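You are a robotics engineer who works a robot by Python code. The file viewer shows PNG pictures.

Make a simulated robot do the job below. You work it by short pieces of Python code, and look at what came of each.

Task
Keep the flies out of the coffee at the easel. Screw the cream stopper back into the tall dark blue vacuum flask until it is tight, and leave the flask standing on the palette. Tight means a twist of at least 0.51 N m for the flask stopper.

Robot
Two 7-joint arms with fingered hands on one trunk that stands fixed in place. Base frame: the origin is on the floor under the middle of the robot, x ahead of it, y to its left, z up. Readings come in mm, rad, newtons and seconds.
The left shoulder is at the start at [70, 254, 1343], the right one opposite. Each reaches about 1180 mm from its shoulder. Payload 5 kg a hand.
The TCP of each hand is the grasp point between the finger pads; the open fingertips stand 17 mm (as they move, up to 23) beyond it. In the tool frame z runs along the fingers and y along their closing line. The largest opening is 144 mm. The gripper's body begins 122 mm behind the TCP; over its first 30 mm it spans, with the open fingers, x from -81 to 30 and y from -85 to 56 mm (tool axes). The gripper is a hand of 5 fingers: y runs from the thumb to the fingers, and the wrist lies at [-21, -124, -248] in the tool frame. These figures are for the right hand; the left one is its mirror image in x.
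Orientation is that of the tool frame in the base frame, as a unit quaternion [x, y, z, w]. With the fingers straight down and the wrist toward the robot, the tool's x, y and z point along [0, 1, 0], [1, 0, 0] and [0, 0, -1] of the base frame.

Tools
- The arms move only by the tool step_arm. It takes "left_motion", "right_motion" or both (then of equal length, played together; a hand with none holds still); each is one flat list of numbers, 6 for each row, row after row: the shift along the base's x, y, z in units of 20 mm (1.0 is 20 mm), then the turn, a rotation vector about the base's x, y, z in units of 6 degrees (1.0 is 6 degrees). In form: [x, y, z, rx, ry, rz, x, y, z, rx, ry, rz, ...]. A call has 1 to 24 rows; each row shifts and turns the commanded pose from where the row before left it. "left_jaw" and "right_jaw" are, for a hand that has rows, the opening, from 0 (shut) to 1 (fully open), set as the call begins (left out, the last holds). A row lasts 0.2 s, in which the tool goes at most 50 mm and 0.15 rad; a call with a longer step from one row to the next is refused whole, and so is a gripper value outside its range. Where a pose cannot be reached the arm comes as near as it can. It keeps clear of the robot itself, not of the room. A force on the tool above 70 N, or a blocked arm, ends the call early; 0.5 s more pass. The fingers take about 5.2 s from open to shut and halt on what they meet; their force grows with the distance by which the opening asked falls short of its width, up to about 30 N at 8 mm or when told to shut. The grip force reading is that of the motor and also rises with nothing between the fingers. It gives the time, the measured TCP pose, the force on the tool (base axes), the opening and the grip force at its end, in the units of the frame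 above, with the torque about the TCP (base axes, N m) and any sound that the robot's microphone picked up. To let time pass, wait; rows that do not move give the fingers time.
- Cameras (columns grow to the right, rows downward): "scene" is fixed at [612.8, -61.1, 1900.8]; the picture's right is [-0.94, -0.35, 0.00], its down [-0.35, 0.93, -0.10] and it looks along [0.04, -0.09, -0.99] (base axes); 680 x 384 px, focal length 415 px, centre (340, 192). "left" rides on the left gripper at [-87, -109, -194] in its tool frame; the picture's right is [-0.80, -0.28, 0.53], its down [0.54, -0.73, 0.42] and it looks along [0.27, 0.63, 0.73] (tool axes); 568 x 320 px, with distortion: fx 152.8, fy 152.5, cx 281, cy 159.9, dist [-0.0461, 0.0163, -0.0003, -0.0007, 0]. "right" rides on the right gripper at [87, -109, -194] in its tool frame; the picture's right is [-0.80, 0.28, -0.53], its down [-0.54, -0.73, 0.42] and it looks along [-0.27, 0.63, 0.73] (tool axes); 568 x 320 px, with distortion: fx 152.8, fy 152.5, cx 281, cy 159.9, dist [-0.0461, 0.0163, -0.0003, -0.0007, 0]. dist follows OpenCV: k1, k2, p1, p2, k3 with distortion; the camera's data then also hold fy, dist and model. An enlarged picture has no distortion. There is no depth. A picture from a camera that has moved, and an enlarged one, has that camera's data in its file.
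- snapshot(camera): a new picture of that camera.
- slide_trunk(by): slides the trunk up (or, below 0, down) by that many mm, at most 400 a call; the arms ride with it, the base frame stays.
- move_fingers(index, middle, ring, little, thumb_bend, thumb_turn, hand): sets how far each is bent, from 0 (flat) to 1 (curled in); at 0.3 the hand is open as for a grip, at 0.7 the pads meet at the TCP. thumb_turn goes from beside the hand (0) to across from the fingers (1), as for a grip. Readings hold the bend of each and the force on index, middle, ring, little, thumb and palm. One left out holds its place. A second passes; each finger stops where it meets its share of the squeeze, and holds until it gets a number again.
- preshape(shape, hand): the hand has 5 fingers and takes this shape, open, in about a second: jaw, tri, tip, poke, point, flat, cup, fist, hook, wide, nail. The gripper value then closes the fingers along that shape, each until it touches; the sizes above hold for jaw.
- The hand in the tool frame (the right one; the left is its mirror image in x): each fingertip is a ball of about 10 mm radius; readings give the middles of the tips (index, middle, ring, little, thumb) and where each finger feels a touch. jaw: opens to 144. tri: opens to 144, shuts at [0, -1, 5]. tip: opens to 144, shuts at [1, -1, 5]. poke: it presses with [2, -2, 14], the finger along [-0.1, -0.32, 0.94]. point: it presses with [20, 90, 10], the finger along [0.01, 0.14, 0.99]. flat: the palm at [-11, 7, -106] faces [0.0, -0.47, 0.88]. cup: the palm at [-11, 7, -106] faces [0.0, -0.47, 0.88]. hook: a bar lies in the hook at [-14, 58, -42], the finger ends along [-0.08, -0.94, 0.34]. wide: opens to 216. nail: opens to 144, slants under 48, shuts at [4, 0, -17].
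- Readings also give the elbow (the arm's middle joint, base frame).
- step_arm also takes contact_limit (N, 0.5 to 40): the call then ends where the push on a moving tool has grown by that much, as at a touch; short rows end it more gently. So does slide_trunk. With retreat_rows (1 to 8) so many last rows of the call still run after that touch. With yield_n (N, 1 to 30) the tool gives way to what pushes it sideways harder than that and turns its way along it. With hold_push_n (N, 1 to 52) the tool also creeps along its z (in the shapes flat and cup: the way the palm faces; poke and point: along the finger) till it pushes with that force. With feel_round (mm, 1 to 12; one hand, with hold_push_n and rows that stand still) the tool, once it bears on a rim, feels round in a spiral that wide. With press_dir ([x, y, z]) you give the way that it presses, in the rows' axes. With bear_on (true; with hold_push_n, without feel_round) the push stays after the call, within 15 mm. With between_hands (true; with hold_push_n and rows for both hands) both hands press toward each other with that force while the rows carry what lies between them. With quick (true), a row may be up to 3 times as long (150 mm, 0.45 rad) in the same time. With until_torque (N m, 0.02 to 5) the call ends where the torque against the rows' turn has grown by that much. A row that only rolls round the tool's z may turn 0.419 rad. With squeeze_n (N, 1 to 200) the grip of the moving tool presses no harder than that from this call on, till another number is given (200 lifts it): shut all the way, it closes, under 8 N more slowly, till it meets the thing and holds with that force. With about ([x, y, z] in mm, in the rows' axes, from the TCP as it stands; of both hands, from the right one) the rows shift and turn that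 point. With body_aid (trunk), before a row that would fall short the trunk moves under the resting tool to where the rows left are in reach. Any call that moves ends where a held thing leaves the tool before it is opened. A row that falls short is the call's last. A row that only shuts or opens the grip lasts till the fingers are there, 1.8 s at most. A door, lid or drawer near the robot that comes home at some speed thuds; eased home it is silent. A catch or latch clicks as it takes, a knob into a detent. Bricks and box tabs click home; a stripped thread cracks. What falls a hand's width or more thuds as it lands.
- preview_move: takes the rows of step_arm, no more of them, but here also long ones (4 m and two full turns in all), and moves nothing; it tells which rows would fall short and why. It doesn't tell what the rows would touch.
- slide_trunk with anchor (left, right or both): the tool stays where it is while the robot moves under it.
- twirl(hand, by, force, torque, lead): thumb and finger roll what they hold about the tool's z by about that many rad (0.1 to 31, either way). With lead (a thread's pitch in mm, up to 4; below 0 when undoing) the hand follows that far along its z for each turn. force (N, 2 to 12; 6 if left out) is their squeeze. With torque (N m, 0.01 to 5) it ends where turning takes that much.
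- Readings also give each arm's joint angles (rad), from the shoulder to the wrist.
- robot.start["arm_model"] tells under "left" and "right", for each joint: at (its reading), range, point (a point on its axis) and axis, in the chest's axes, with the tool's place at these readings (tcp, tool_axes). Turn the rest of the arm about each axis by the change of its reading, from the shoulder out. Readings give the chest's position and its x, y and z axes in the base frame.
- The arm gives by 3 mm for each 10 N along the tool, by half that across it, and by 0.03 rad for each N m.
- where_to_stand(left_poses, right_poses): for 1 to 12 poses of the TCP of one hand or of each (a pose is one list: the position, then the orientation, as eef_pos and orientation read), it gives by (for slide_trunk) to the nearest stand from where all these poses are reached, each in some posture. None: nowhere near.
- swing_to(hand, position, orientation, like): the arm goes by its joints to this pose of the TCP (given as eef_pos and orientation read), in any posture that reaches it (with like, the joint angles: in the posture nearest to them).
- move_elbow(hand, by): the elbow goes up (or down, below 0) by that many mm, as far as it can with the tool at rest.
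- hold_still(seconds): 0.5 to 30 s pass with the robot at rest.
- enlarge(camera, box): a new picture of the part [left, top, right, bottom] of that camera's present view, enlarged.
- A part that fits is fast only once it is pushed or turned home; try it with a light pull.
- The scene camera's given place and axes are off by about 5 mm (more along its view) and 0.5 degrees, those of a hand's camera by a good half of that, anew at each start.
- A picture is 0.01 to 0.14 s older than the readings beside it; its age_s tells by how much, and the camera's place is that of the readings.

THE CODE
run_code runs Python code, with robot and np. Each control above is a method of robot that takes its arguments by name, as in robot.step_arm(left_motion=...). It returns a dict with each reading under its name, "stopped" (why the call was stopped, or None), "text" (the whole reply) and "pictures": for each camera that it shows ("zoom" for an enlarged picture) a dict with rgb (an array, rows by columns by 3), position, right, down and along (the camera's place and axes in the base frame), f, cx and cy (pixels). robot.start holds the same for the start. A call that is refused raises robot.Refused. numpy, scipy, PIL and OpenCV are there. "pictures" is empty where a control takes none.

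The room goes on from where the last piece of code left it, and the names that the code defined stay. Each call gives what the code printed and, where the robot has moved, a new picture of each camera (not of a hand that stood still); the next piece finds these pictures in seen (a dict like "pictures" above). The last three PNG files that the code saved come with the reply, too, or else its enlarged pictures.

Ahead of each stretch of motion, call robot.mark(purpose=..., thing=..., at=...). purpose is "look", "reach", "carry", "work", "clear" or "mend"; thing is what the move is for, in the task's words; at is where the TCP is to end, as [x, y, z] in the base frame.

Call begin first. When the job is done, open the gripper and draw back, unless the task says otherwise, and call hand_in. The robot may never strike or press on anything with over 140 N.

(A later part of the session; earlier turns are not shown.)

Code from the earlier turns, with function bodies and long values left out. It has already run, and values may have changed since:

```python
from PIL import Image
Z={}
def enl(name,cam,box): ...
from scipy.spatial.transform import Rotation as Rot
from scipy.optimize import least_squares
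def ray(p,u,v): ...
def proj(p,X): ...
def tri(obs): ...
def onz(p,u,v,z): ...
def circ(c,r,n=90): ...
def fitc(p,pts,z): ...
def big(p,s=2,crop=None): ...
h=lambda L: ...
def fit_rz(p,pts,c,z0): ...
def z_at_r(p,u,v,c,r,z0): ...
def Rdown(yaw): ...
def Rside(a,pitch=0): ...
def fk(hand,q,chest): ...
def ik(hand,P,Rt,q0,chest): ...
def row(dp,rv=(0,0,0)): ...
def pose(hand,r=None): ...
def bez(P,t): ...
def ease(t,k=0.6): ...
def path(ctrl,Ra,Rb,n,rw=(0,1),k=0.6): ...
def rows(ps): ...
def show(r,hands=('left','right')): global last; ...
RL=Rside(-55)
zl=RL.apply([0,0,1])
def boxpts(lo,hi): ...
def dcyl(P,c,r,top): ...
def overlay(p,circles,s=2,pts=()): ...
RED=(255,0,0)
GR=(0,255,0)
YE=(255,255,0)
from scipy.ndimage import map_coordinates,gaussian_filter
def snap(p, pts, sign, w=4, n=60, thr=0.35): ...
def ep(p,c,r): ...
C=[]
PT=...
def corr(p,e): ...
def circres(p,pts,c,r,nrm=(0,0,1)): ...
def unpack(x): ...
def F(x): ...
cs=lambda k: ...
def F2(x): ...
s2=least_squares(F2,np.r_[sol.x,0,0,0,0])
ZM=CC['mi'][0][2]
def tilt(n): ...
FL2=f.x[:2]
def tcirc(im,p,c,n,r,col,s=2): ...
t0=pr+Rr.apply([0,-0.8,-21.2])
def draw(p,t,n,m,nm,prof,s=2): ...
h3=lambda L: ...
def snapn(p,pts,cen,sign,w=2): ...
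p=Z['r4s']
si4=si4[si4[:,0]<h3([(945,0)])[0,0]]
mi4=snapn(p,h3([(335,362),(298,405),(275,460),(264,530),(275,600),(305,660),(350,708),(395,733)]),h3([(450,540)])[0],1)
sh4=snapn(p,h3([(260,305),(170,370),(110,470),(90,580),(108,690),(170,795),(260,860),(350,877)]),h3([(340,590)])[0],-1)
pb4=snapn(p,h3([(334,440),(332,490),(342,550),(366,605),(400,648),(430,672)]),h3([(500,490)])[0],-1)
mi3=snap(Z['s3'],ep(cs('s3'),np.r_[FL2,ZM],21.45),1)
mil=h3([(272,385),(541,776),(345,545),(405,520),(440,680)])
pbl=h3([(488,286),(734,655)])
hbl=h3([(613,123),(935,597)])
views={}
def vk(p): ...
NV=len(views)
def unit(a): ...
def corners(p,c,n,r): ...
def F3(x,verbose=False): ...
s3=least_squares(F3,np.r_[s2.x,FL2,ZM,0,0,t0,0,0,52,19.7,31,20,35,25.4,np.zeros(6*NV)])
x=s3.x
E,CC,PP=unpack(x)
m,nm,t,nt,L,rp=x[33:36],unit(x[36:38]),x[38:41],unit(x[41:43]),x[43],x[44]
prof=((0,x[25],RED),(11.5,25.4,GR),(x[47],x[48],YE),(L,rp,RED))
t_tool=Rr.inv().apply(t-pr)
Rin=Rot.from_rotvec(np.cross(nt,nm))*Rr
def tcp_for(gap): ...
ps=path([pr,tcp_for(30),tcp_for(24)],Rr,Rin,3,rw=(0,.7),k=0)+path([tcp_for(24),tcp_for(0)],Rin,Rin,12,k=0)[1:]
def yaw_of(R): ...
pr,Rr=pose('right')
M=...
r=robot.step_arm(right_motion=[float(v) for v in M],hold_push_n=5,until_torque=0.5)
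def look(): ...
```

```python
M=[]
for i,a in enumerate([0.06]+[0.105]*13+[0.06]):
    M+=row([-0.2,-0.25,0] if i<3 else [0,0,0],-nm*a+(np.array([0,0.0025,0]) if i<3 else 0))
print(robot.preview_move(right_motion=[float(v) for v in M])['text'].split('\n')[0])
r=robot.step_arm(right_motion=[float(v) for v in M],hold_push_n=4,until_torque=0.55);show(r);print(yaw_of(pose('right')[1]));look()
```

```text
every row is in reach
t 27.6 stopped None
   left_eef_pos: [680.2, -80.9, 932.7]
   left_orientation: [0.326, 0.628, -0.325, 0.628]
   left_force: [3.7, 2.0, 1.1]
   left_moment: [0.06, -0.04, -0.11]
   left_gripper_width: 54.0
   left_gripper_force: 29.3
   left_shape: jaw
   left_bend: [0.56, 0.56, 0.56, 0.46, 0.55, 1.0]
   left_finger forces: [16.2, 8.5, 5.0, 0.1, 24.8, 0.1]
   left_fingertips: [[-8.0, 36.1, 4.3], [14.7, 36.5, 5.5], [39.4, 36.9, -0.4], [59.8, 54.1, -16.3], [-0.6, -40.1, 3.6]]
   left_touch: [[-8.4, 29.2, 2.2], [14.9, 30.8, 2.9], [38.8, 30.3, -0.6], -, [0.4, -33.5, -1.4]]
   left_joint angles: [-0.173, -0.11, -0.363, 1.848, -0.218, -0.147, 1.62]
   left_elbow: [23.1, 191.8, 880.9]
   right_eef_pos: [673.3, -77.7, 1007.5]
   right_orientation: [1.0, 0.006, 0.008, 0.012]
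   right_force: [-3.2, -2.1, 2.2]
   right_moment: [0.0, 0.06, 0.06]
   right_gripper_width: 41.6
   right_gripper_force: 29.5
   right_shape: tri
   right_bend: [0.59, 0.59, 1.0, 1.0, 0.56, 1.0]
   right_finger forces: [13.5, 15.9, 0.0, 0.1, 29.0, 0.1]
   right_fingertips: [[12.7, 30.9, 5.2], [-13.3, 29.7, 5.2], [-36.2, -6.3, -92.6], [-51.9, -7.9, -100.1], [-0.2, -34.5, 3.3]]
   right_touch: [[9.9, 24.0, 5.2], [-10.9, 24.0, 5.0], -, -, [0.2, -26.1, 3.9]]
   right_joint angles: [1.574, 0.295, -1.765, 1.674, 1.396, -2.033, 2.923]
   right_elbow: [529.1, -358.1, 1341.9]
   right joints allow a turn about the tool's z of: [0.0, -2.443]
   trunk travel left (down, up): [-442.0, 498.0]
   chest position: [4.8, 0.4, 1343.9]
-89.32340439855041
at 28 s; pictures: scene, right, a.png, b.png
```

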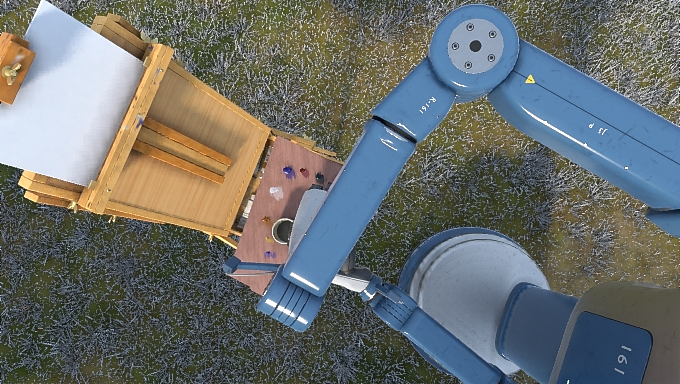

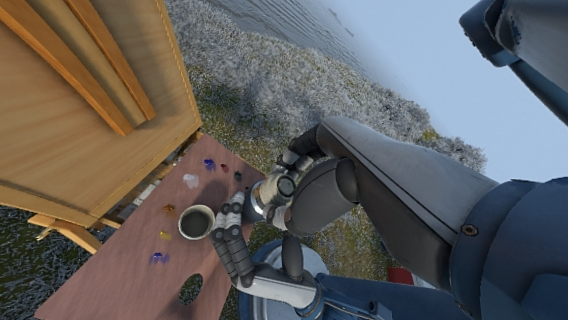

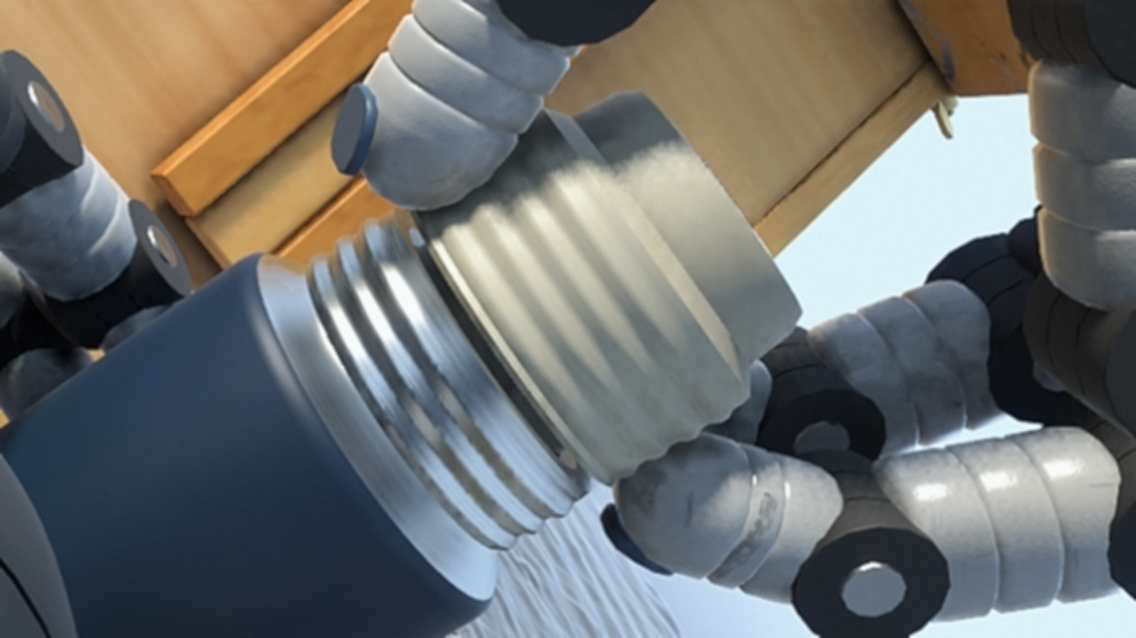

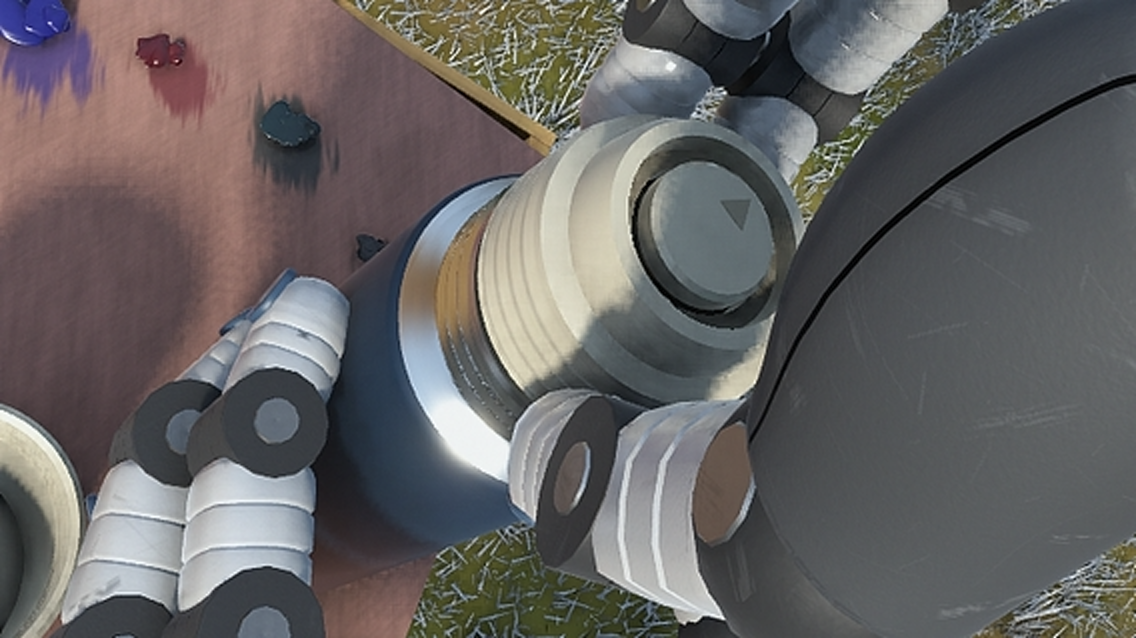

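```python
robot.mark(purpose='work',thing='cream stopper: new grip for the next turn',at=[675.3,-77.3,1008.5])
r=robot.step_arm(right_motion=[0.0]*6,right_jaw=0.5);show(r)
pr,Rr=pose('right');ax=-Rr.apply([0,0,1])
M=[]
for a in [0.14,0.26]+[0.33]*12+[0.22,0.1]: M+=row([0,0,0],ax*a)
M=[float(v) for v in M]
pv=robot.preview_move(right_motion=M)['text'];print(pv)
if pv.startswith('every row') and r['right_gripper_width']>65:
    r=robot.step_arm(right_motion=M);show(r);print(yaw_of(pose('right')[1]))
look()
```

```text
t 30.2 stopped None
   left_eef_pos: [679.7, -81.5, 932.4]
   left_orientation: [0.326, 0.627, -0.324, 0.629]
   left_force: [0.4, -0.4, 0.1]
   left_mean force: [1.49, 0.24, 0.09]
   left_moment: [-0.01, -0.1, -0.02]
   left_gripper_width: 53.5
   left_gripper_force: 30.2
   left_shape: jaw
   left_bend: [0.56, 0.56, 0.56, 0.46, 0.55, 1.0]
   left_finger forces: [13.7, 8.3, 4.5, 0.0, 26.3, 0.1]
   left_fingertips: [[-8.3, 34.9, 5.9], [14.7, 36.5, 5.5], [38.2, 37.5, -0.5], [59.8, 54.1, -16.3], [-0.7, -40.4, 4.6]]
   left_touch: [[-7.9, 28.6, 3.0], [14.8, 28.9, 1.5], [37.7, 28.7, -1.4], -, [0.0, -33.9, -1.2]]
   left_joint angles: [-0.175, -0.112, -0.363, 1.848, -0.22, -0.143, 1.62]
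   left_elbow: [21.8, 188.4, 880.8]
   right_eef_pos: [673.1, -78.3, 1008.7]
   right_orientation: [1.0, 0.007, 0.008, 0.012]
   right_force: [0.0, 1.3, -0.8]
   right_mean force: [-0.7, -0.62, 0.41]
   right_moment: [-0.01, -0.03, -0.02]
   right_gripper_width: 72.1
   right_gripper_force: 0.1
   right_shape: tri
   right_bend: [0.5, 0.5, 0.95, 0.96, 0.5, 1.0]
   right_finger forces: [0.0, 0.0, 0.0, 0.0, 0.0, 0.0]
   right_fingertips: [[13.4, 45.8, 6.4], [-12.6, 45.4, 5.9], [-34.8, -10.0, -79.1], [-52.3, -12.2, -88.0], [-0.1, -46.8, 4.0]]
   right_joint angles: [1.574, 0.293, -1.765, 1.677, 1.398, -2.033, 2.927]
   right_elbow: [528.7, -352.3, 1338.4]
   right joints allow a turn about the tool's z of: [0.0, -2.618]
   trunk travel left (down, up): [-442.0, 498.0]
   chest position: [5.1, 0.0, 1343.9]
every row is in reach
right fingertips at the last pose, as now bent (base frame): [[629.0, -91.0, 1001.0], [629.0, -65.0, 1002.0], [685.0, -42.0, 1086.0], [687.0, -25.0, 1094.0], [722.0, -79.0, 1004.0]]
t 34.5 stopped None
   left_eef_pos: [679.7, -81.2, 932.5]
   left_orientation: [0.327, 0.628, -0.322, 0.629]
   left_force: [0.4, -0.6, -0.5]
   left_moment: [0.1, -0.1, 0.02]
   left_gripper_width: 53.5
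   left_gripper_force: 30.2
   left_shape: jaw
   left_bend: [0.56, 0.56, 0.56, 0.46, 0.55, 1.0]
   left_finger forces: [15.0, 8.2, 4.1, 0.0, 27.2, 0.0]
   left_fingertips: [[-8.3, 35.0, 5.3], [14.7, 36.5, 5.5], [38.2, 37.5, -0.5], [59.8, 54.1, -16.3], [-0.7, -40.4, 4.6]]
   left_touch: [[-7.8, 28.9, 2.3], [14.4, 29.3, 2.5], [38.1, 29.6, -1.2], -, [-0.4, -33.7, -1.2]]
   left_joint angles: [-0.176, -0.113, -0.361, 1.848, -0.213, -0.141, 1.609]
   left_elbow: [21.6, 188.1, 884.5]
   right_eef_pos: [675.9, -78.0, 1006.6]
   right_orientation: [-0.699, 0.715, -0.009, -0.003]
   right_force: [0.2, 0.2, 0.0]
   right_moment: [-0.02, 0.03, -0.01]
   right_gripper_width: 72.2
   right_gripper_force: 0.0
   right_shape: tri
   right_bend: [0.5, 0.5, 0.95, 0.96, 0.5, 1.0]
   right_finger forces: [0.0, 0.0, 0.0, 0.0, 0.1, 0.0]
   right_fingertips: [[13.4, 45.8, 6.4], [-12.6, 45.4, 5.9], [-34.8, -10.0, -79.1], [-52.3, -12.2, -88.0], [-0.1, -46.8, 4.0]]
   right_joint angles: [1.564, 0.358, -1.749, 1.325, 2.126, -1.761, -2.145]
   right_elbow: [521.1, -386.7, 1335.2]
   right joints allow a turn about the tool's z of: [2.094, -1.047]
   trunk travel left (down, up): [-442.0, 498.0]
   chest position: [7.1, 0.7, 1343.9]
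178.70759879218053
at 35 s; pictures: scene, right, a.png, b.png
```

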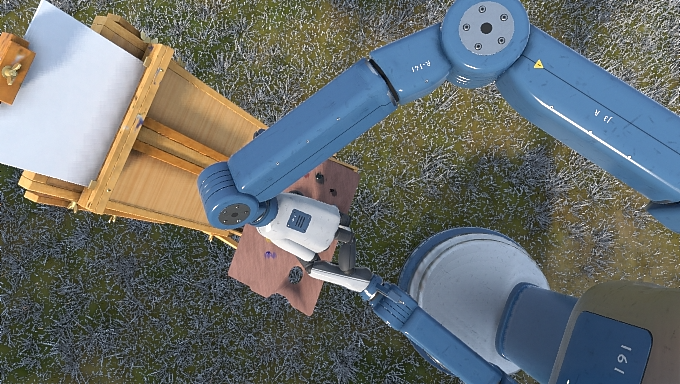

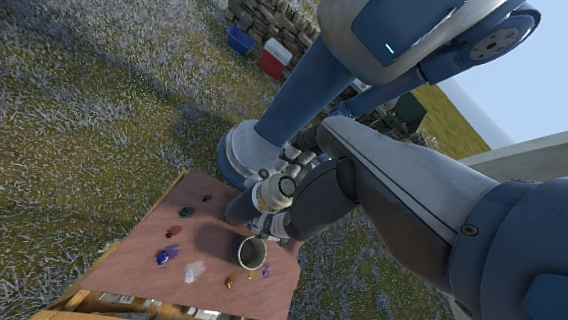

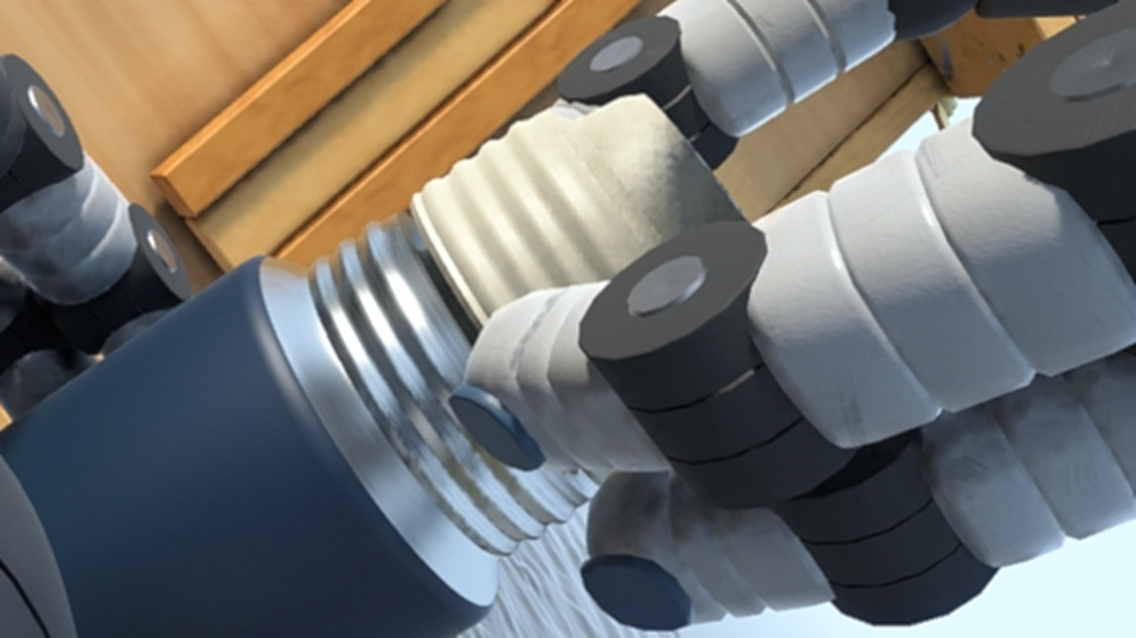

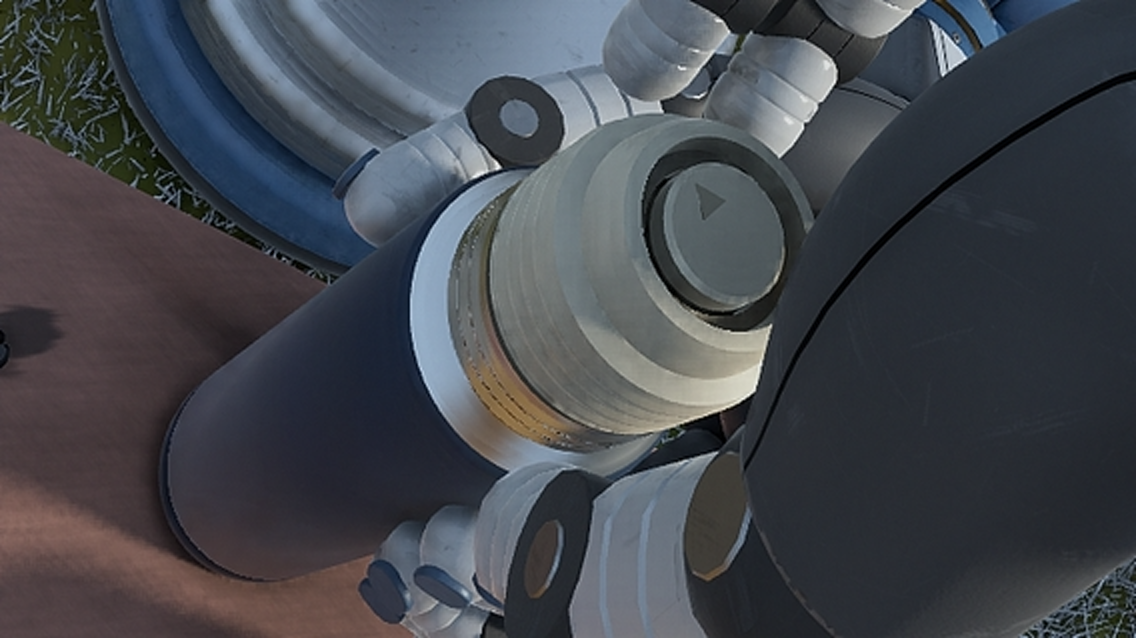

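```python
pr,Rr=pose('right');ax=-Rr.apply([0,0,1]);nm=unit([-0.007,0.019]);print(ax)
robot.mark(purpose='work',thing='screw the cream stopper tight',at=[675.4,-76.8,1008.0])
r=robot.step_arm(right_motion=[float(v) for v in row([-0.5,1.1,3.0],np.cross(ax,nm))]+[0.0]*6*5,right_jaw=0.0);show(r)
if r['right_gripper_force']>25:
    M=[]
    for a in [0.05]+[0.09]*23: M+=row([0,0,0],-nm*a)
    r=robot.step_arm(right_motion=[float(v) for v in M],hold_push_n=3,until_torque=0.55);show(r);print(yaw_of(pose('right')[1]))
look()
```

```text
[-0.0082927   0.01706543  0.99981998]
t 36.2 stopped None
   left_eef_pos: [679.8, -81.5, 932.5]
   left_orientation: [0.327, 0.628, -0.322, 0.628]
   left_force: [1.1, 0.1, 0.4]
   left_mean force: [0.67, 0.08, 0.19]
   left_moment: [0.09, -0.11, -0.02]
   left_gripper_width: 53.5
   left_gripper_force: 29.5
   left_shape: jaw
   left_bend: [0.56, 0.56, 0.56, 0.46, 0.55, 1.0]
   left_finger forces: [15.4, 8.3, 4.4, 0.1, 27.1, 0.1]
   left_fingertips: [[-8.3, 35.0, 5.3], [14.7, 36.5, 5.5], [38.2, 37.5, -0.5], [59.8, 54.1, -16.3], [-0.4, -39.9, 4.4]]
   left_touch: [[-8.4, 29.1, 1.8], [14.6, 28.8, 2.0], [38.2, 28.4, -1.5], -, [0.1, -33.8, -0.6]]
   left_joint angles: [-0.176, -0.113, -0.361, 1.848, -0.213, -0.143, 1.609]
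   left_elbow: [21.6, 188.1, 884.5]
   right_eef_pos: [675.0, -77.3, 1009.0]
   right_orientation: [-0.699, 0.715, -0.012, -0.004]
   right_force: [0.2, 1.1, 1.4]
   right_mean force: [-0.38, 0.09, 0.09]
   right_moment: [-0.07, 0.06, 0.01]
   right_gripper_width: 44.5
   right_gripper_force: 30.3
   right_shape: tri
   right_bend: [0.58, 0.59, 0.97, 0.98, 0.57, 1.0]
   right_finger forces: [13.8, 10.8, 0.0, 0.1, 24.9, 0.1]
   right_fingertips: [[13.3, 31.1, 5.7], [-12.0, 31.0, 5.2], [-35.0, -10.9, -83.5], [-51.2, -11.0, -91.2], [-0.6, -34.0, 4.4]]
   right_touch: [[9.7, 23.8, 6.2], [-10.3, 23.2, 4.8], -, -, [-0.6, -25.9, 3.9]]
   right_joint angles: [1.566, 0.354, -1.749, 1.326, 2.126, -1.765, -2.138]
   right_elbow: [518.7, -383.8, 1336.5]
   right joints allow a turn about the tool's z of: [2.094, -1.047]
   trunk travel left (down, up): [-442.0, 498.0]
   chest position: [7.2, 0.7, 1343.9]
t 41.5 stopped None
   left_eef_pos: [679.4, -83.6, 931.8]
   left_orientation: [0.328, 0.627, -0.323, 0.628]
   left_force: [1.6, 0.5, 0.2]
   left_moment: [0.1, -0.16, -0.05]
   left_gripper_width: 53.5
   left_gripper_force: 30.3
   left_shape: jaw
   left_bend: [0.56, 0.56, 0.56, 0.46, 0.55, 1.0]
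   left_finger forces: [14.4, 9.2, 4.0, 0.0, 25.8, 0.0]
   left_fingertips: [[-8.3, 35.0, 5.3], [14.7, 36.5, 5.5], [38.2, 37.5, -0.5], [59.8, 54.1, -16.3], [-0.4, -39.9, 4.4]]
   left_touch: [[-8.0, 29.1, 2.1], [14.6, 29.0, 2.3], [37.2, 29.2, -0.6], -, [-0.8, -32.6, -0.6]]
   left_joint angles: [-0.173, -0.11, -0.361, 1.847, -0.209, -0.141, 1.611]
   left_elbow: [21.9, 189.5, 884.8]
   right_eef_pos: [674.7, -77.8, 1008.3]
   right_orientation: [0.281, 0.96, -0.01, 0.003]
   right_force: [-1.4, 0.0, -0.2]
   right_moment: [0.0, 0.11, 0.04]
   right_gripper_width: 41.6
   right_gripper_force: 30.7
   right_shape: tri
   right_bend: [0.59, 0.59, 1.0, 1.0, 0.58, 1.0]
   right_finger forces: [16.3, 12.5, 0.1, 0.0, 29.2, 0.1]
   right_fingertips: [[11.3, 30.4, 6.0], [-12.0, 31.0, 5.2], [-35.1, -7.4, -92.4], [-51.9, -7.7, -99.7], [-0.8, -33.5, 3.8]]
   right_touch: [[9.8, 24.8, 5.6], [-11.0, 24.3, 4.6], -, -, [-0.6, -25.9, 3.5]]
   right_joint angles: [1.634, 0.789, -1.836, 1.962, 1.36, -0.737, 0.257]
   right_elbow: [423.1, -560.7, 1357.0]
   right joints allow a turn about the tool's z of: [2.618, -3.142]
   trunk travel left (down, up): [-442.0, 498.0]
   chest position: [5.9, -1.7, 1344.0]
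57.36390987121782
at 42 s; pictures: scene, right, a.png, b.png
```

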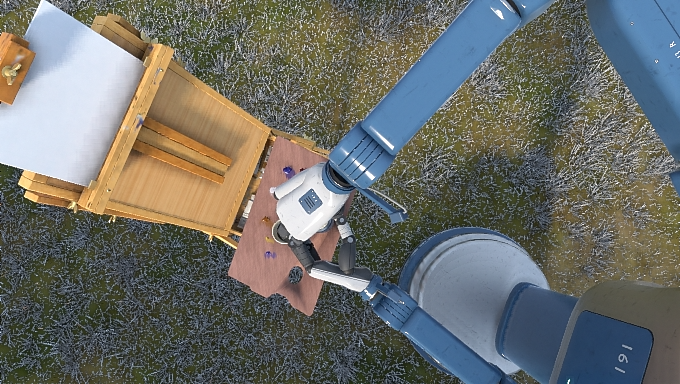

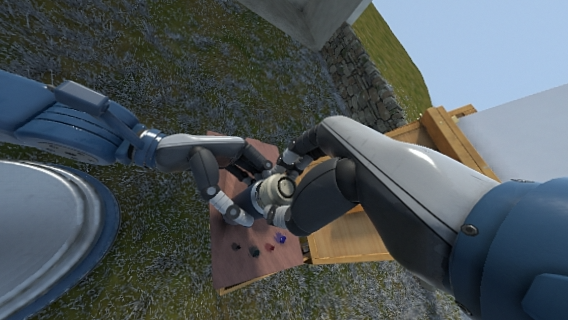

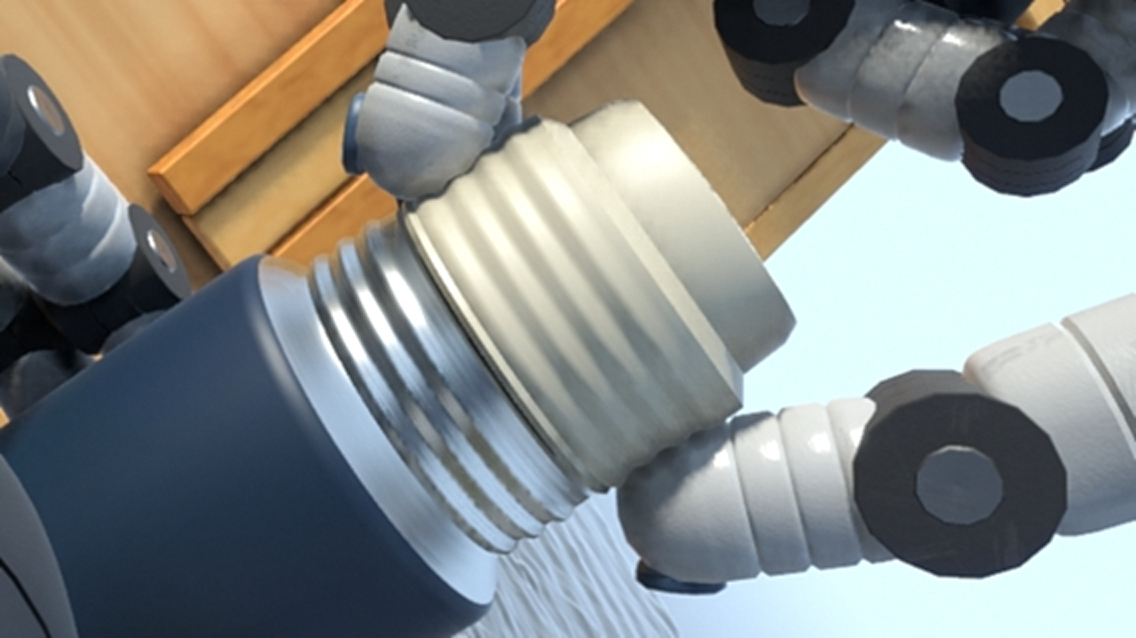

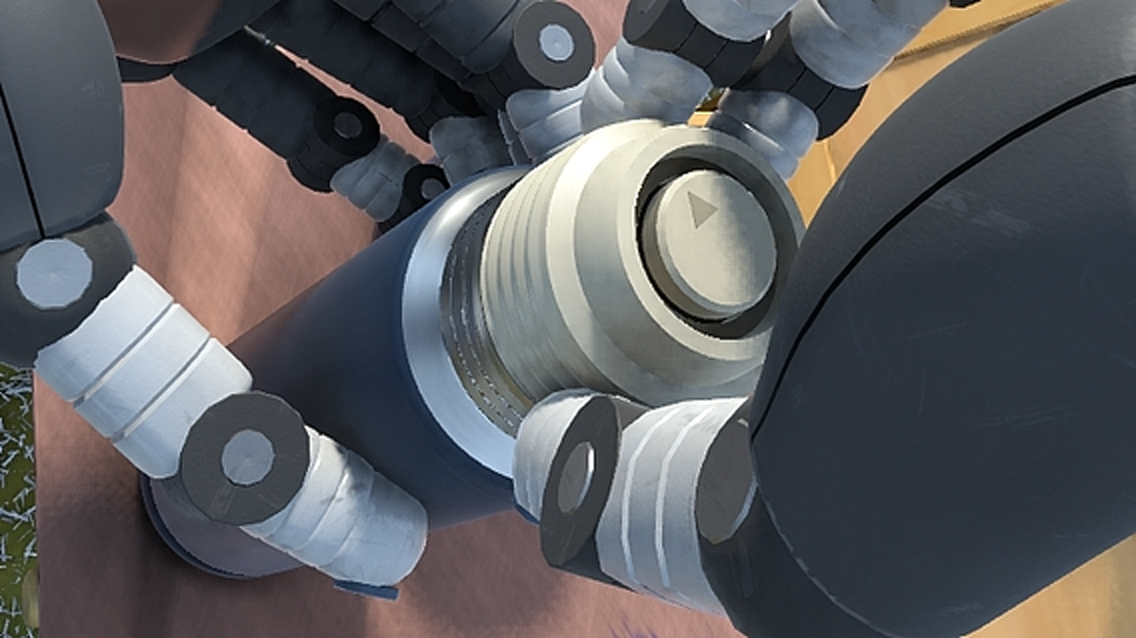

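```python
M=[]
for a in [0.04]+[0.07]*23: M+=row([0,0,0],-nm*a)
r=robot.step_arm(right_motion=[float(v) for v in M],hold_push_n=3,until_torque=0.55);show(r);print(yaw_of(pose('right')[1]))
look()
```

```text
t 48.8 stopped stopped in row 24 (right hand): the torque grew by the amount asked; the commanded pose is now the measured one
   left_eef_pos: [683.4, -93.5, 931.9]
   left_orientation: [0.337, 0.623, -0.333, 0.622]
   left_force: [7.0, -5.2, -0.2]
   left_moment: [-0.06, -0.08, -0.31]
   left_gripper_width: 44.8
   left_gripper_force: 30.5
   left_shape: jaw
   left_bend: [0.6, 0.61, 0.58, 0.46, 0.58, 1.0]
   left_finger forces: [16.5, 3.2, 1.9, 1.5, 18.0, 0.1]
   left_fingertips: [[-9.5, 29.1, 3.6], [15.3, 28.6, 3.8], [39.5, 31.3, 0.4], [59.8, 53.6, -15.6], [-1.2, -23.2, 0.7]]
   left_touch: [[-10.8, 36.7, -21.4], [15.6, 21.6, -2.3], [39.4, 30.1, -9.3], [61.0, 38.5, -35.6], [-1.4, -22.5, -12.5]]
   left_joint angles: [-0.147, -0.089, -0.384, 1.833, -0.192, -0.154, 1.616]
   left_elbow: [31.2, 197.8, 880.0]
   right_eef_pos: [672.2, -71.1, 1008.3]
   right_orientation: [0.88, 0.474, -0.002, -0.006]
   right_force: [-3.8, 4.2, 1.3]
   right_moment: [0.11, 0.12, 0.22]
   right_gripper_width: 40.4
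   right_gripper_force: 29.4
   right_shape: tri
   right_bend: [0.59, 0.61, 1.0, 1.0, 0.56, 1.0]
   right_finger forces: [16.2, 10.1, 0.0, 0.0, 29.5, 0.0]
   right_fingertips: [[13.4, 28.6, 5.5], [-13.4, 28.5, 5.3], [-36.7, -5.8, -93.2], [-51.9, -7.7, -99.7], [2.2, -34.7, 3.9]]
   right_touch: [[10.8, 22.7, 6.2], [-8.5, 22.2, 5.6], -, -, [1.8, -27.8, 4.1]]
   right_joint angles: [1.438, 0.504, -1.613, 2.012, 0.855, -1.831, 2.035]
   right_elbow: [494.3, -447.4, 1288.1]
   right joints allow a turn about the tool's z of: [1.047, -4.712]
   trunk travel left (down, up): [-442.0, 498.0]
   chest position: [7.3, -0.9, 1343.9]
   stopped in row 24 (right hand): the torque grew by the amount asked; the commanded pose is now the measured one
-33.38218396642121
at 49 s; pictures: scene, right, left, a.png, b.png
```

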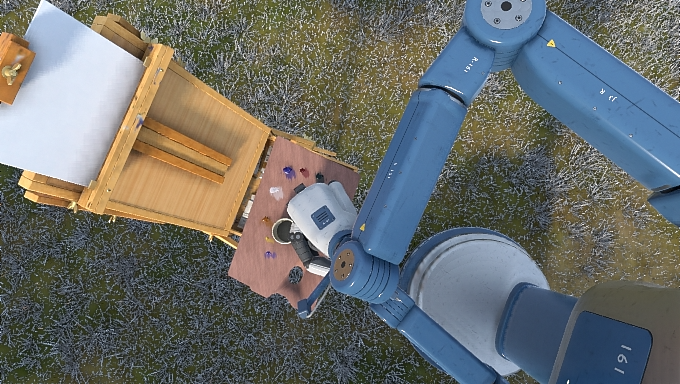

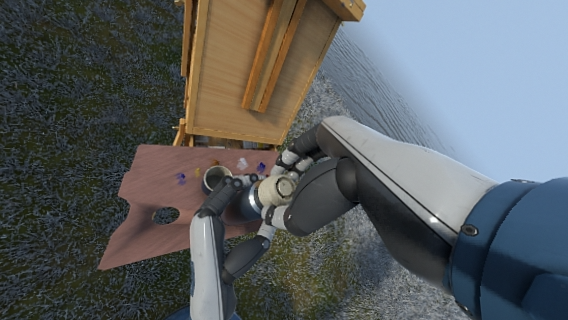

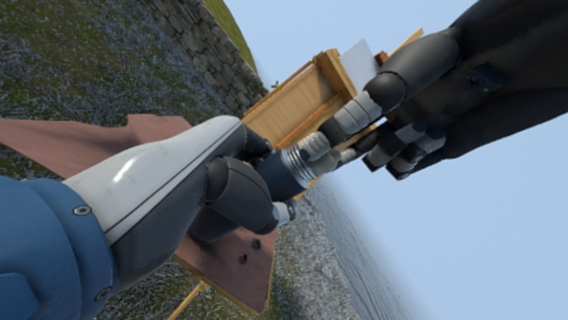

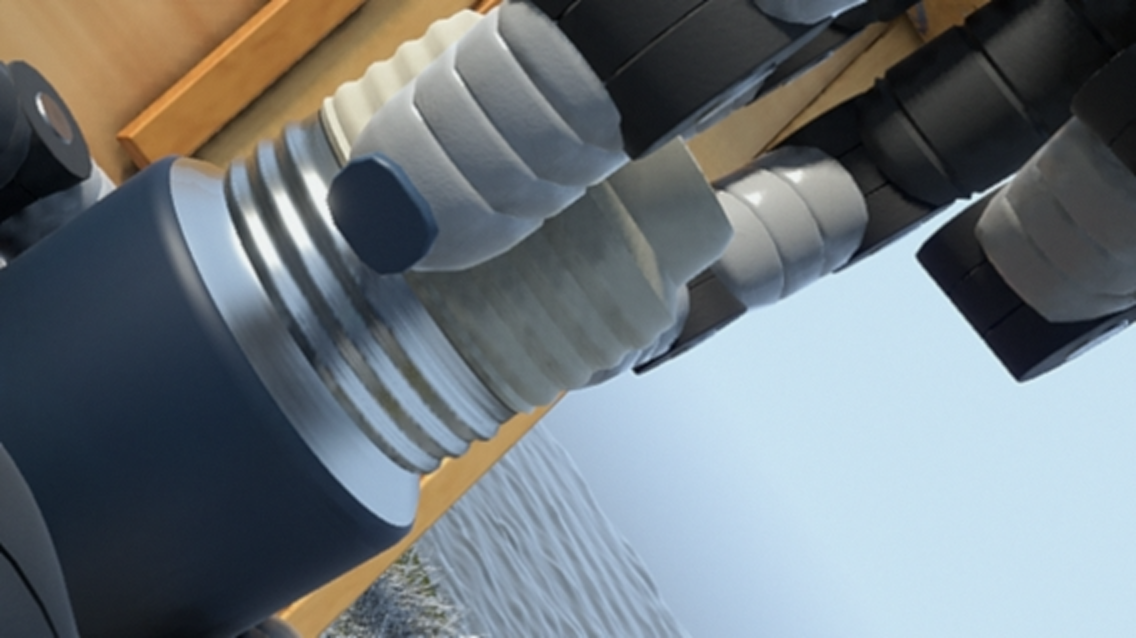

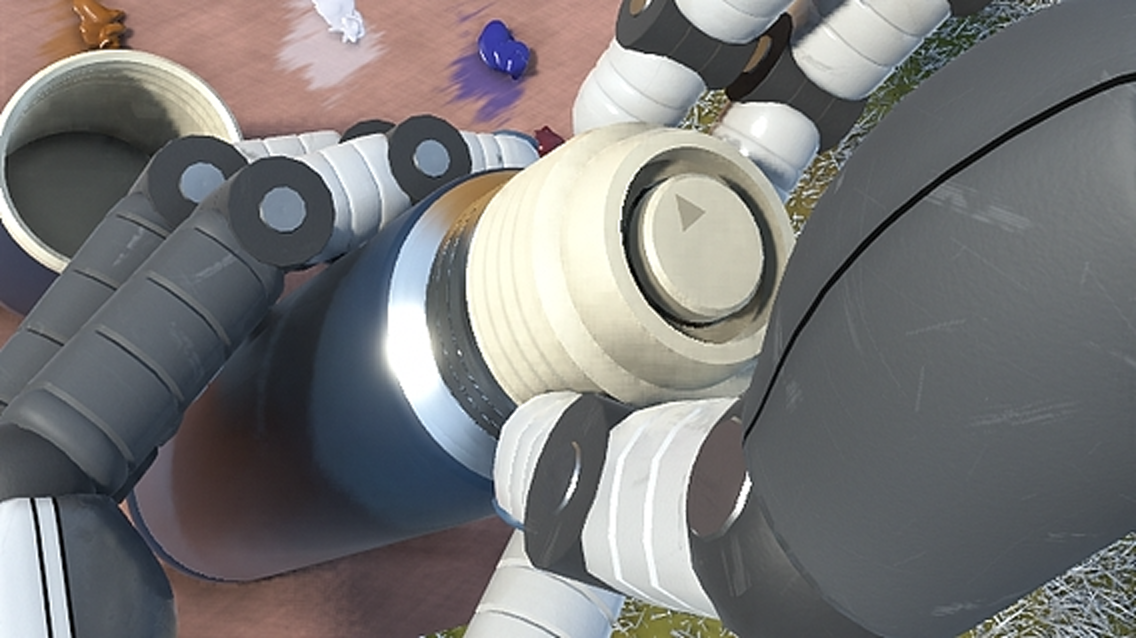

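```python
enl('l6','left',[170,110,350,270]);enl('r6','right',[195,150,318,250]);enl('s6','scene',[220,130,380,320])
def show3(m,n):
    for k,f_ in (('l6','a'),('r6','b')):
        p=cs(k);im=big(p);im=(255*(im/255)**0.65).astype(np.uint8)
        for d,r_,col in ((-34.8,16.45,RED),(0,25.5,RED),(20.8,31,YE),(100,31.8,YE),(209,32,GR)): tcirc(im,p,m-n*d,n,r_,col)
        tcirc(im,p,np.r_[CC['mi'][0][:2],784],[0,0,1],32,(0,255,255))
        Image.fromarray(im).save(f_+'.png')
show3(np.array([672.5,-72,993.]),unit([-0.01,0.02]))
Image.fromarray(big(Z['s6'])).save('c.png')
```

```text
at 49 s; pictures: a.png, b.png, c.png
```

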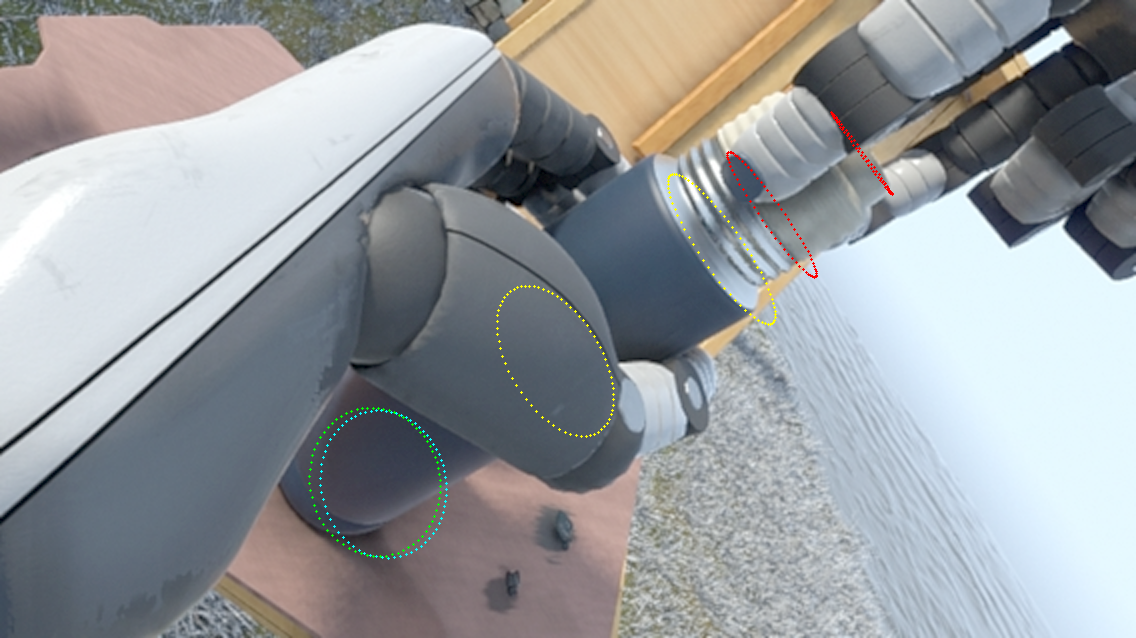

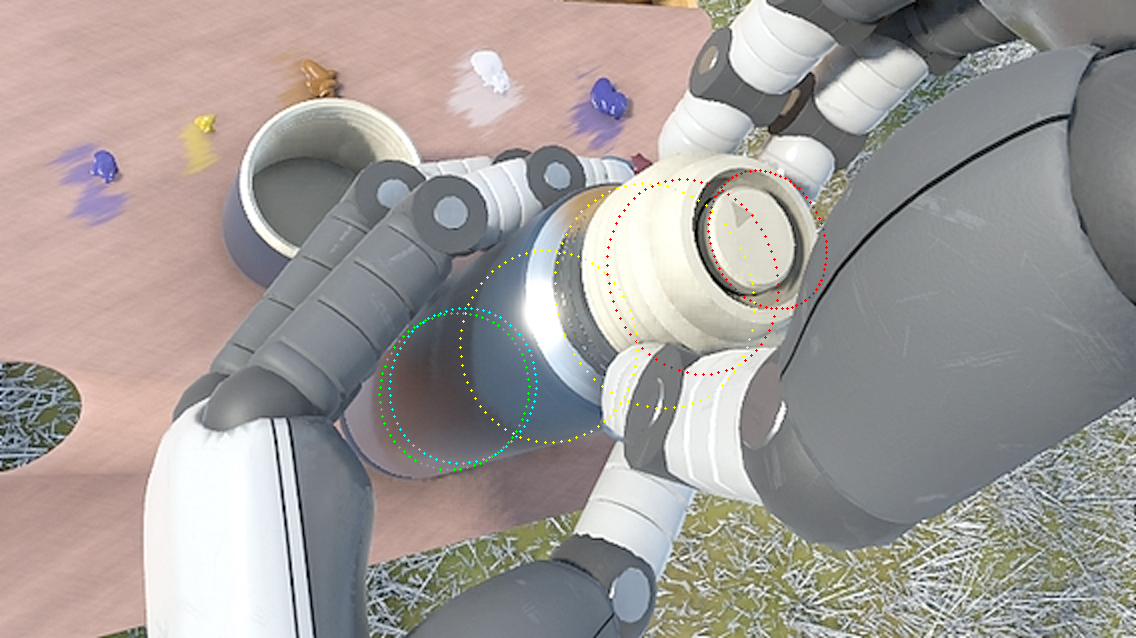

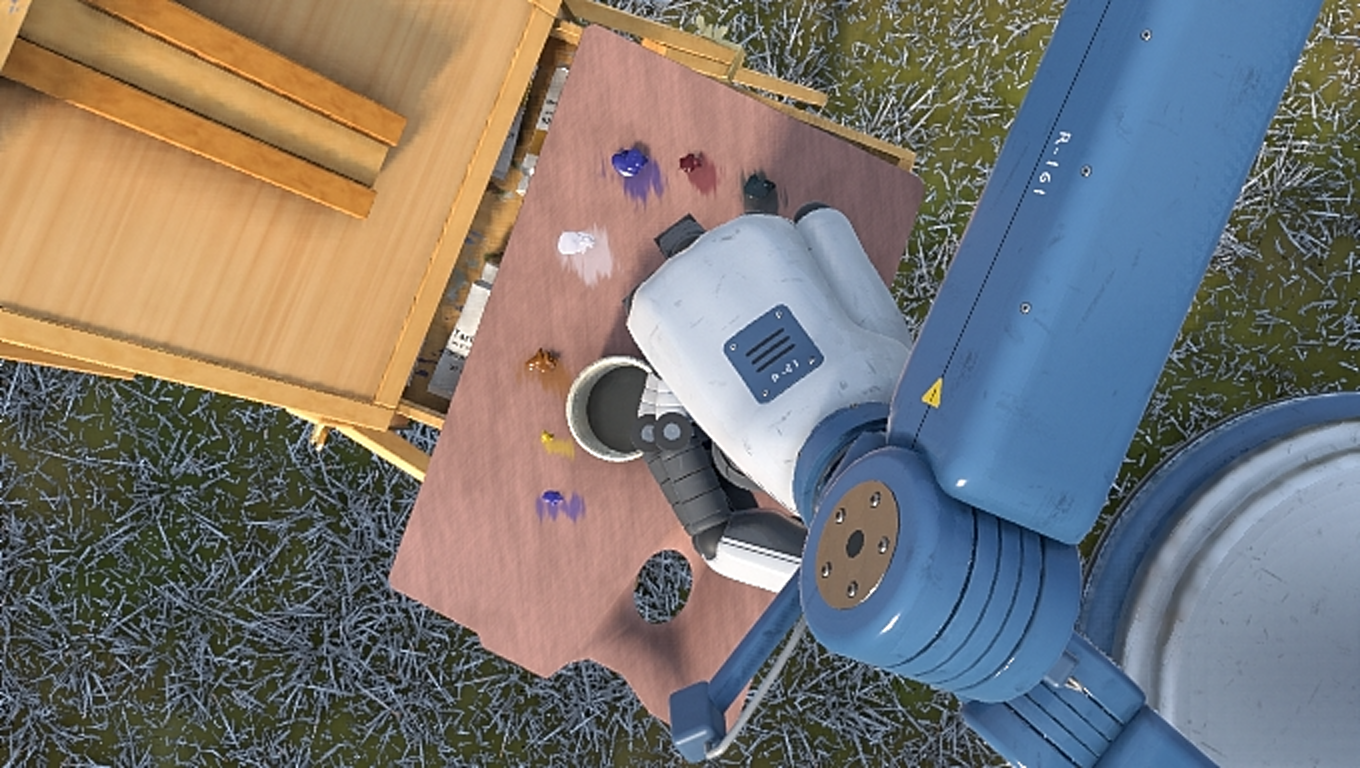

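```python
hh=lambda L:np.array(h(L))
def fit_flask(obs,m0,n0):
    def f(x):
        n=unit(x[3:5]);R=[[(x[2]-993)/1.0]]
        for p,pts,d,r_ in obs: R.append(circres(p,pts,x[:3]-n*d,r_,n)/p['f']/0.002/np.sqrt(max(1,len(pts)/4)))
        return np.concatenate(R)
    s=least_squares(f,np.r_[m0,n0]);n=unit(s.x[3:]);print('mouth',s.x[:3].round(1),n.round(3),'bottom',(s.x[:3]-209*n).round(1),'cost',round(s.cost,1));return s.x[:3],n
obs=[(cs('r5'),hh([(621,230),(680,146),(782,260),(720,341),(648,305),(750,175)]),-34.8,16.45),
     (cs('r5'),hh([(386,330),(400,260),(440,200),(410,420),(470,472)]),20.8,30.85),
     (cs('r5'),hh([(128,500),(150,545),(200,576),(240,581)]),209,32),
     (cs('l6'),hh([(281,485),(295,515),(325,533),(360,534)]),209,32),
     (cs('l5'),hh([(171,175),(200,275),(280,410),(360,505),(405,527)]),20.8,30.85)]
m2,n2=fit_flask(obs,[675,-66,993],[0,-0.03]);show3(m2,n2)
pl,Rl=pose('left');pr,Rr=pose('right')
print('in left',Rl.inv().apply(m2-61*n2-pl).round(1),'in right',Rr.inv().apply(m2+15*n2-pr).round(1),-Rr.apply([0,0,1]).round(3))
print('cup',tri([(cs('s0'),243,272),(cs('l0'),158,136),(cs('r6'),165,88)]))
```

```text
mouth [672.8 -65.2 992.2] [-0.002 -0.025  1.   ] bottom [673.2 -59.9 783.2] cost 25.2
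in left [  0.9   7.7 -30.7] in right [ 4.9 -2.6  1.2] [ 0.009 -0.009  1.   ]
cup (array([747.9, -18.3, 847.5]), [1.8, 2.4, 3.6])
at 49 s; pictures: a.png, b.png
```

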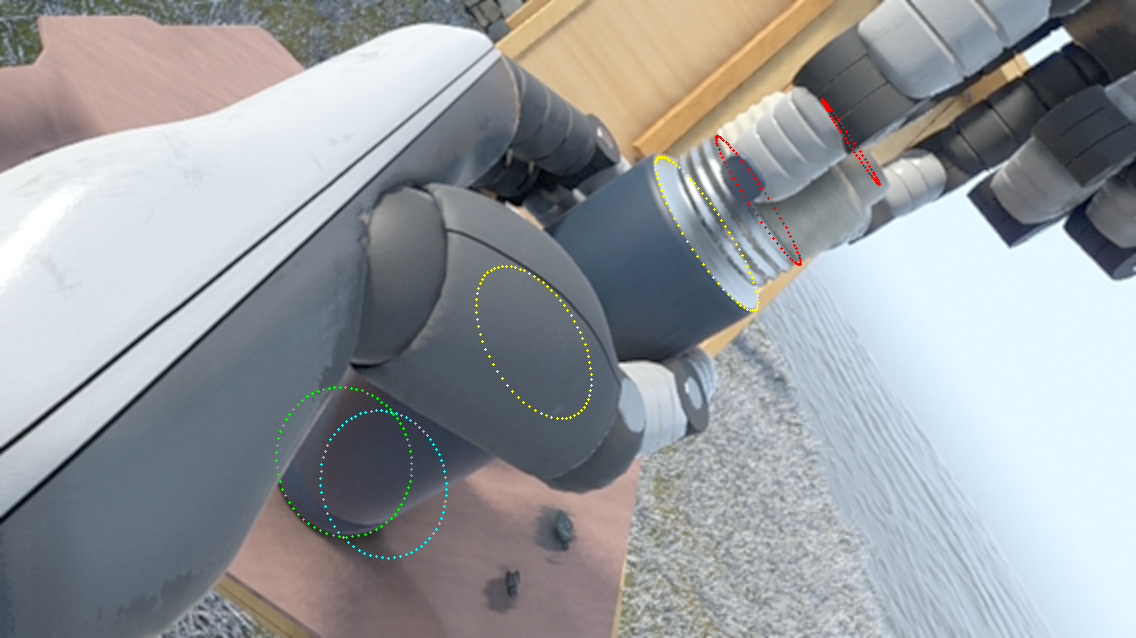

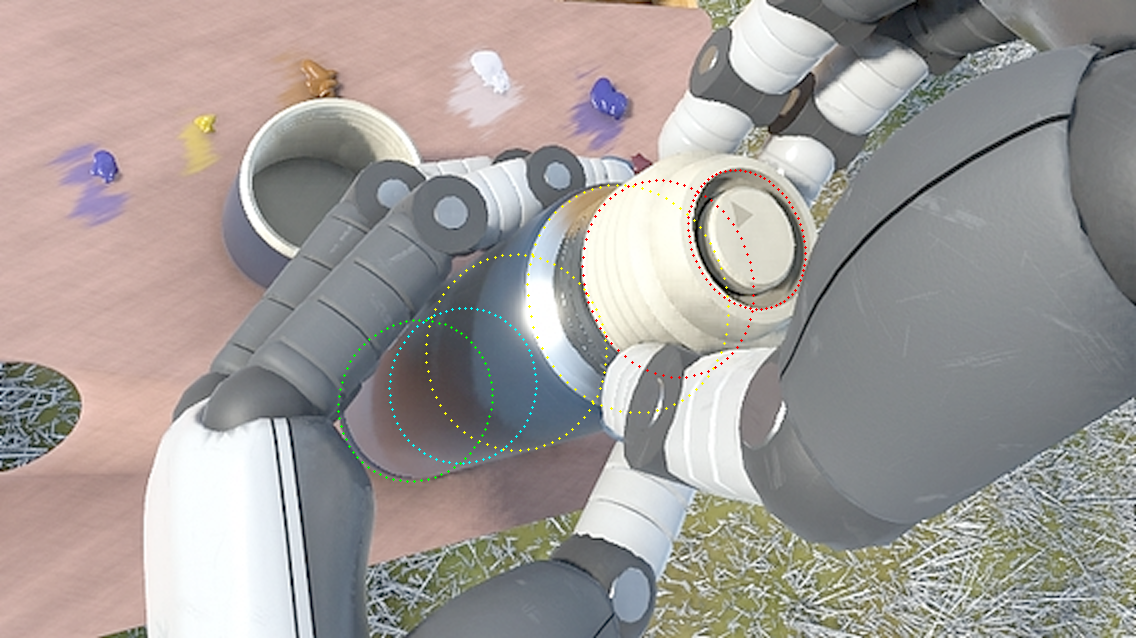

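```python
pl,Rl=pose('left')
GL2=np.array([673,-65,932.])-zl*3.5+RL.apply([0,1.5,0])
robot.mark(purpose='mend',thing='vacuum flask: centre the holding grip again',at=[float(v) for v in GL2])
LP=path([pl,GL2],Rl,RL,5)
r=robot.step_arm(left_motion=[0.0]*6*5+rows(LP),left_jaw=0.58);show(r)
look();enl('l6','left',[170,110,350,270]);p=Z['l6'];Image.fromarray((255*(big(p)/255)**0.65).astype(np.uint8)).save('c.png')
```

```text
t 53.0 stopped None
   left_eef_pos: [670.6, -59.1, 932.2]
   left_orientation: [0.322, 0.629, -0.323, 0.63]
   left_force: [0.7, -0.5, 0.6]
   left_moment: [0.03, -0.01, -0.01]
   left_gripper_width: 83.0
   left_gripper_force: 0.0
   left_shape: jaw
   left_bend: [0.47, 0.47, 0.47, 0.42, 0.47, 1.0]
   left_finger forces: [0.0, 0.1, 0.0, 0.0, 0.1, 0.0]
   left_fingertips: [[-9.3, 51.5, 6.2], [15.3, 52.4, 6.6], [38.9, 52.8, -0.3], [60.5, 63.9, -18.3], [-0.1, -53.2, 3.3]]
   left_joint angles: [-0.192, -0.056, -0.367, 1.888, -0.335, -0.154, 1.784]
   left_elbow: [14.1, 214.9, 882.1]
   right_eef_pos: [671.9, -71.1, 1009.0]
   right_orientation: [0.883, 0.469, -0.001, -0.004]
   right_force: [0.2, 1.7, 1.7]
   right_moment: [0.07, 0.1, 0.03]
   right_gripper_width: 40.5
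   right_gripper_force: 29.7
   right_shape: tri
   right_bend: [0.58, 0.59, 1.0, 1.0, 0.58, 1.0]
   right_finger forces: [17.4, 16.6, 0.1, 0.0, 29.2, 0.0]
   right_fingertips: [[12.7, 29.8, 5.7], [-12.7, 30.5, 5.1], [-36.7, -5.8, -93.2], [-51.9, -7.7, -99.7], [-0.7, -34.1, 3.7]]
   right_touch: [[10.2, 23.7, 6.4], [-9.5, 24.3, 4.3], -, -, [-2.0, -25.7, 3.2]]
   right_joint angles: [1.436, 0.503, -1.614, 2.007, 0.853, -1.838, 2.044]
   right_elbow: [494.0, -447.9, 1287.2]
   left joints allow a turn about the tool's z of: [5.061, -1.222]
   trunk travel left (down, up): [-442.0, 498.0]
   chest position: [4.8, -0.3, 1344.8]
at 53 s; pictures: scene, left, a.png, b.png, c.png
```

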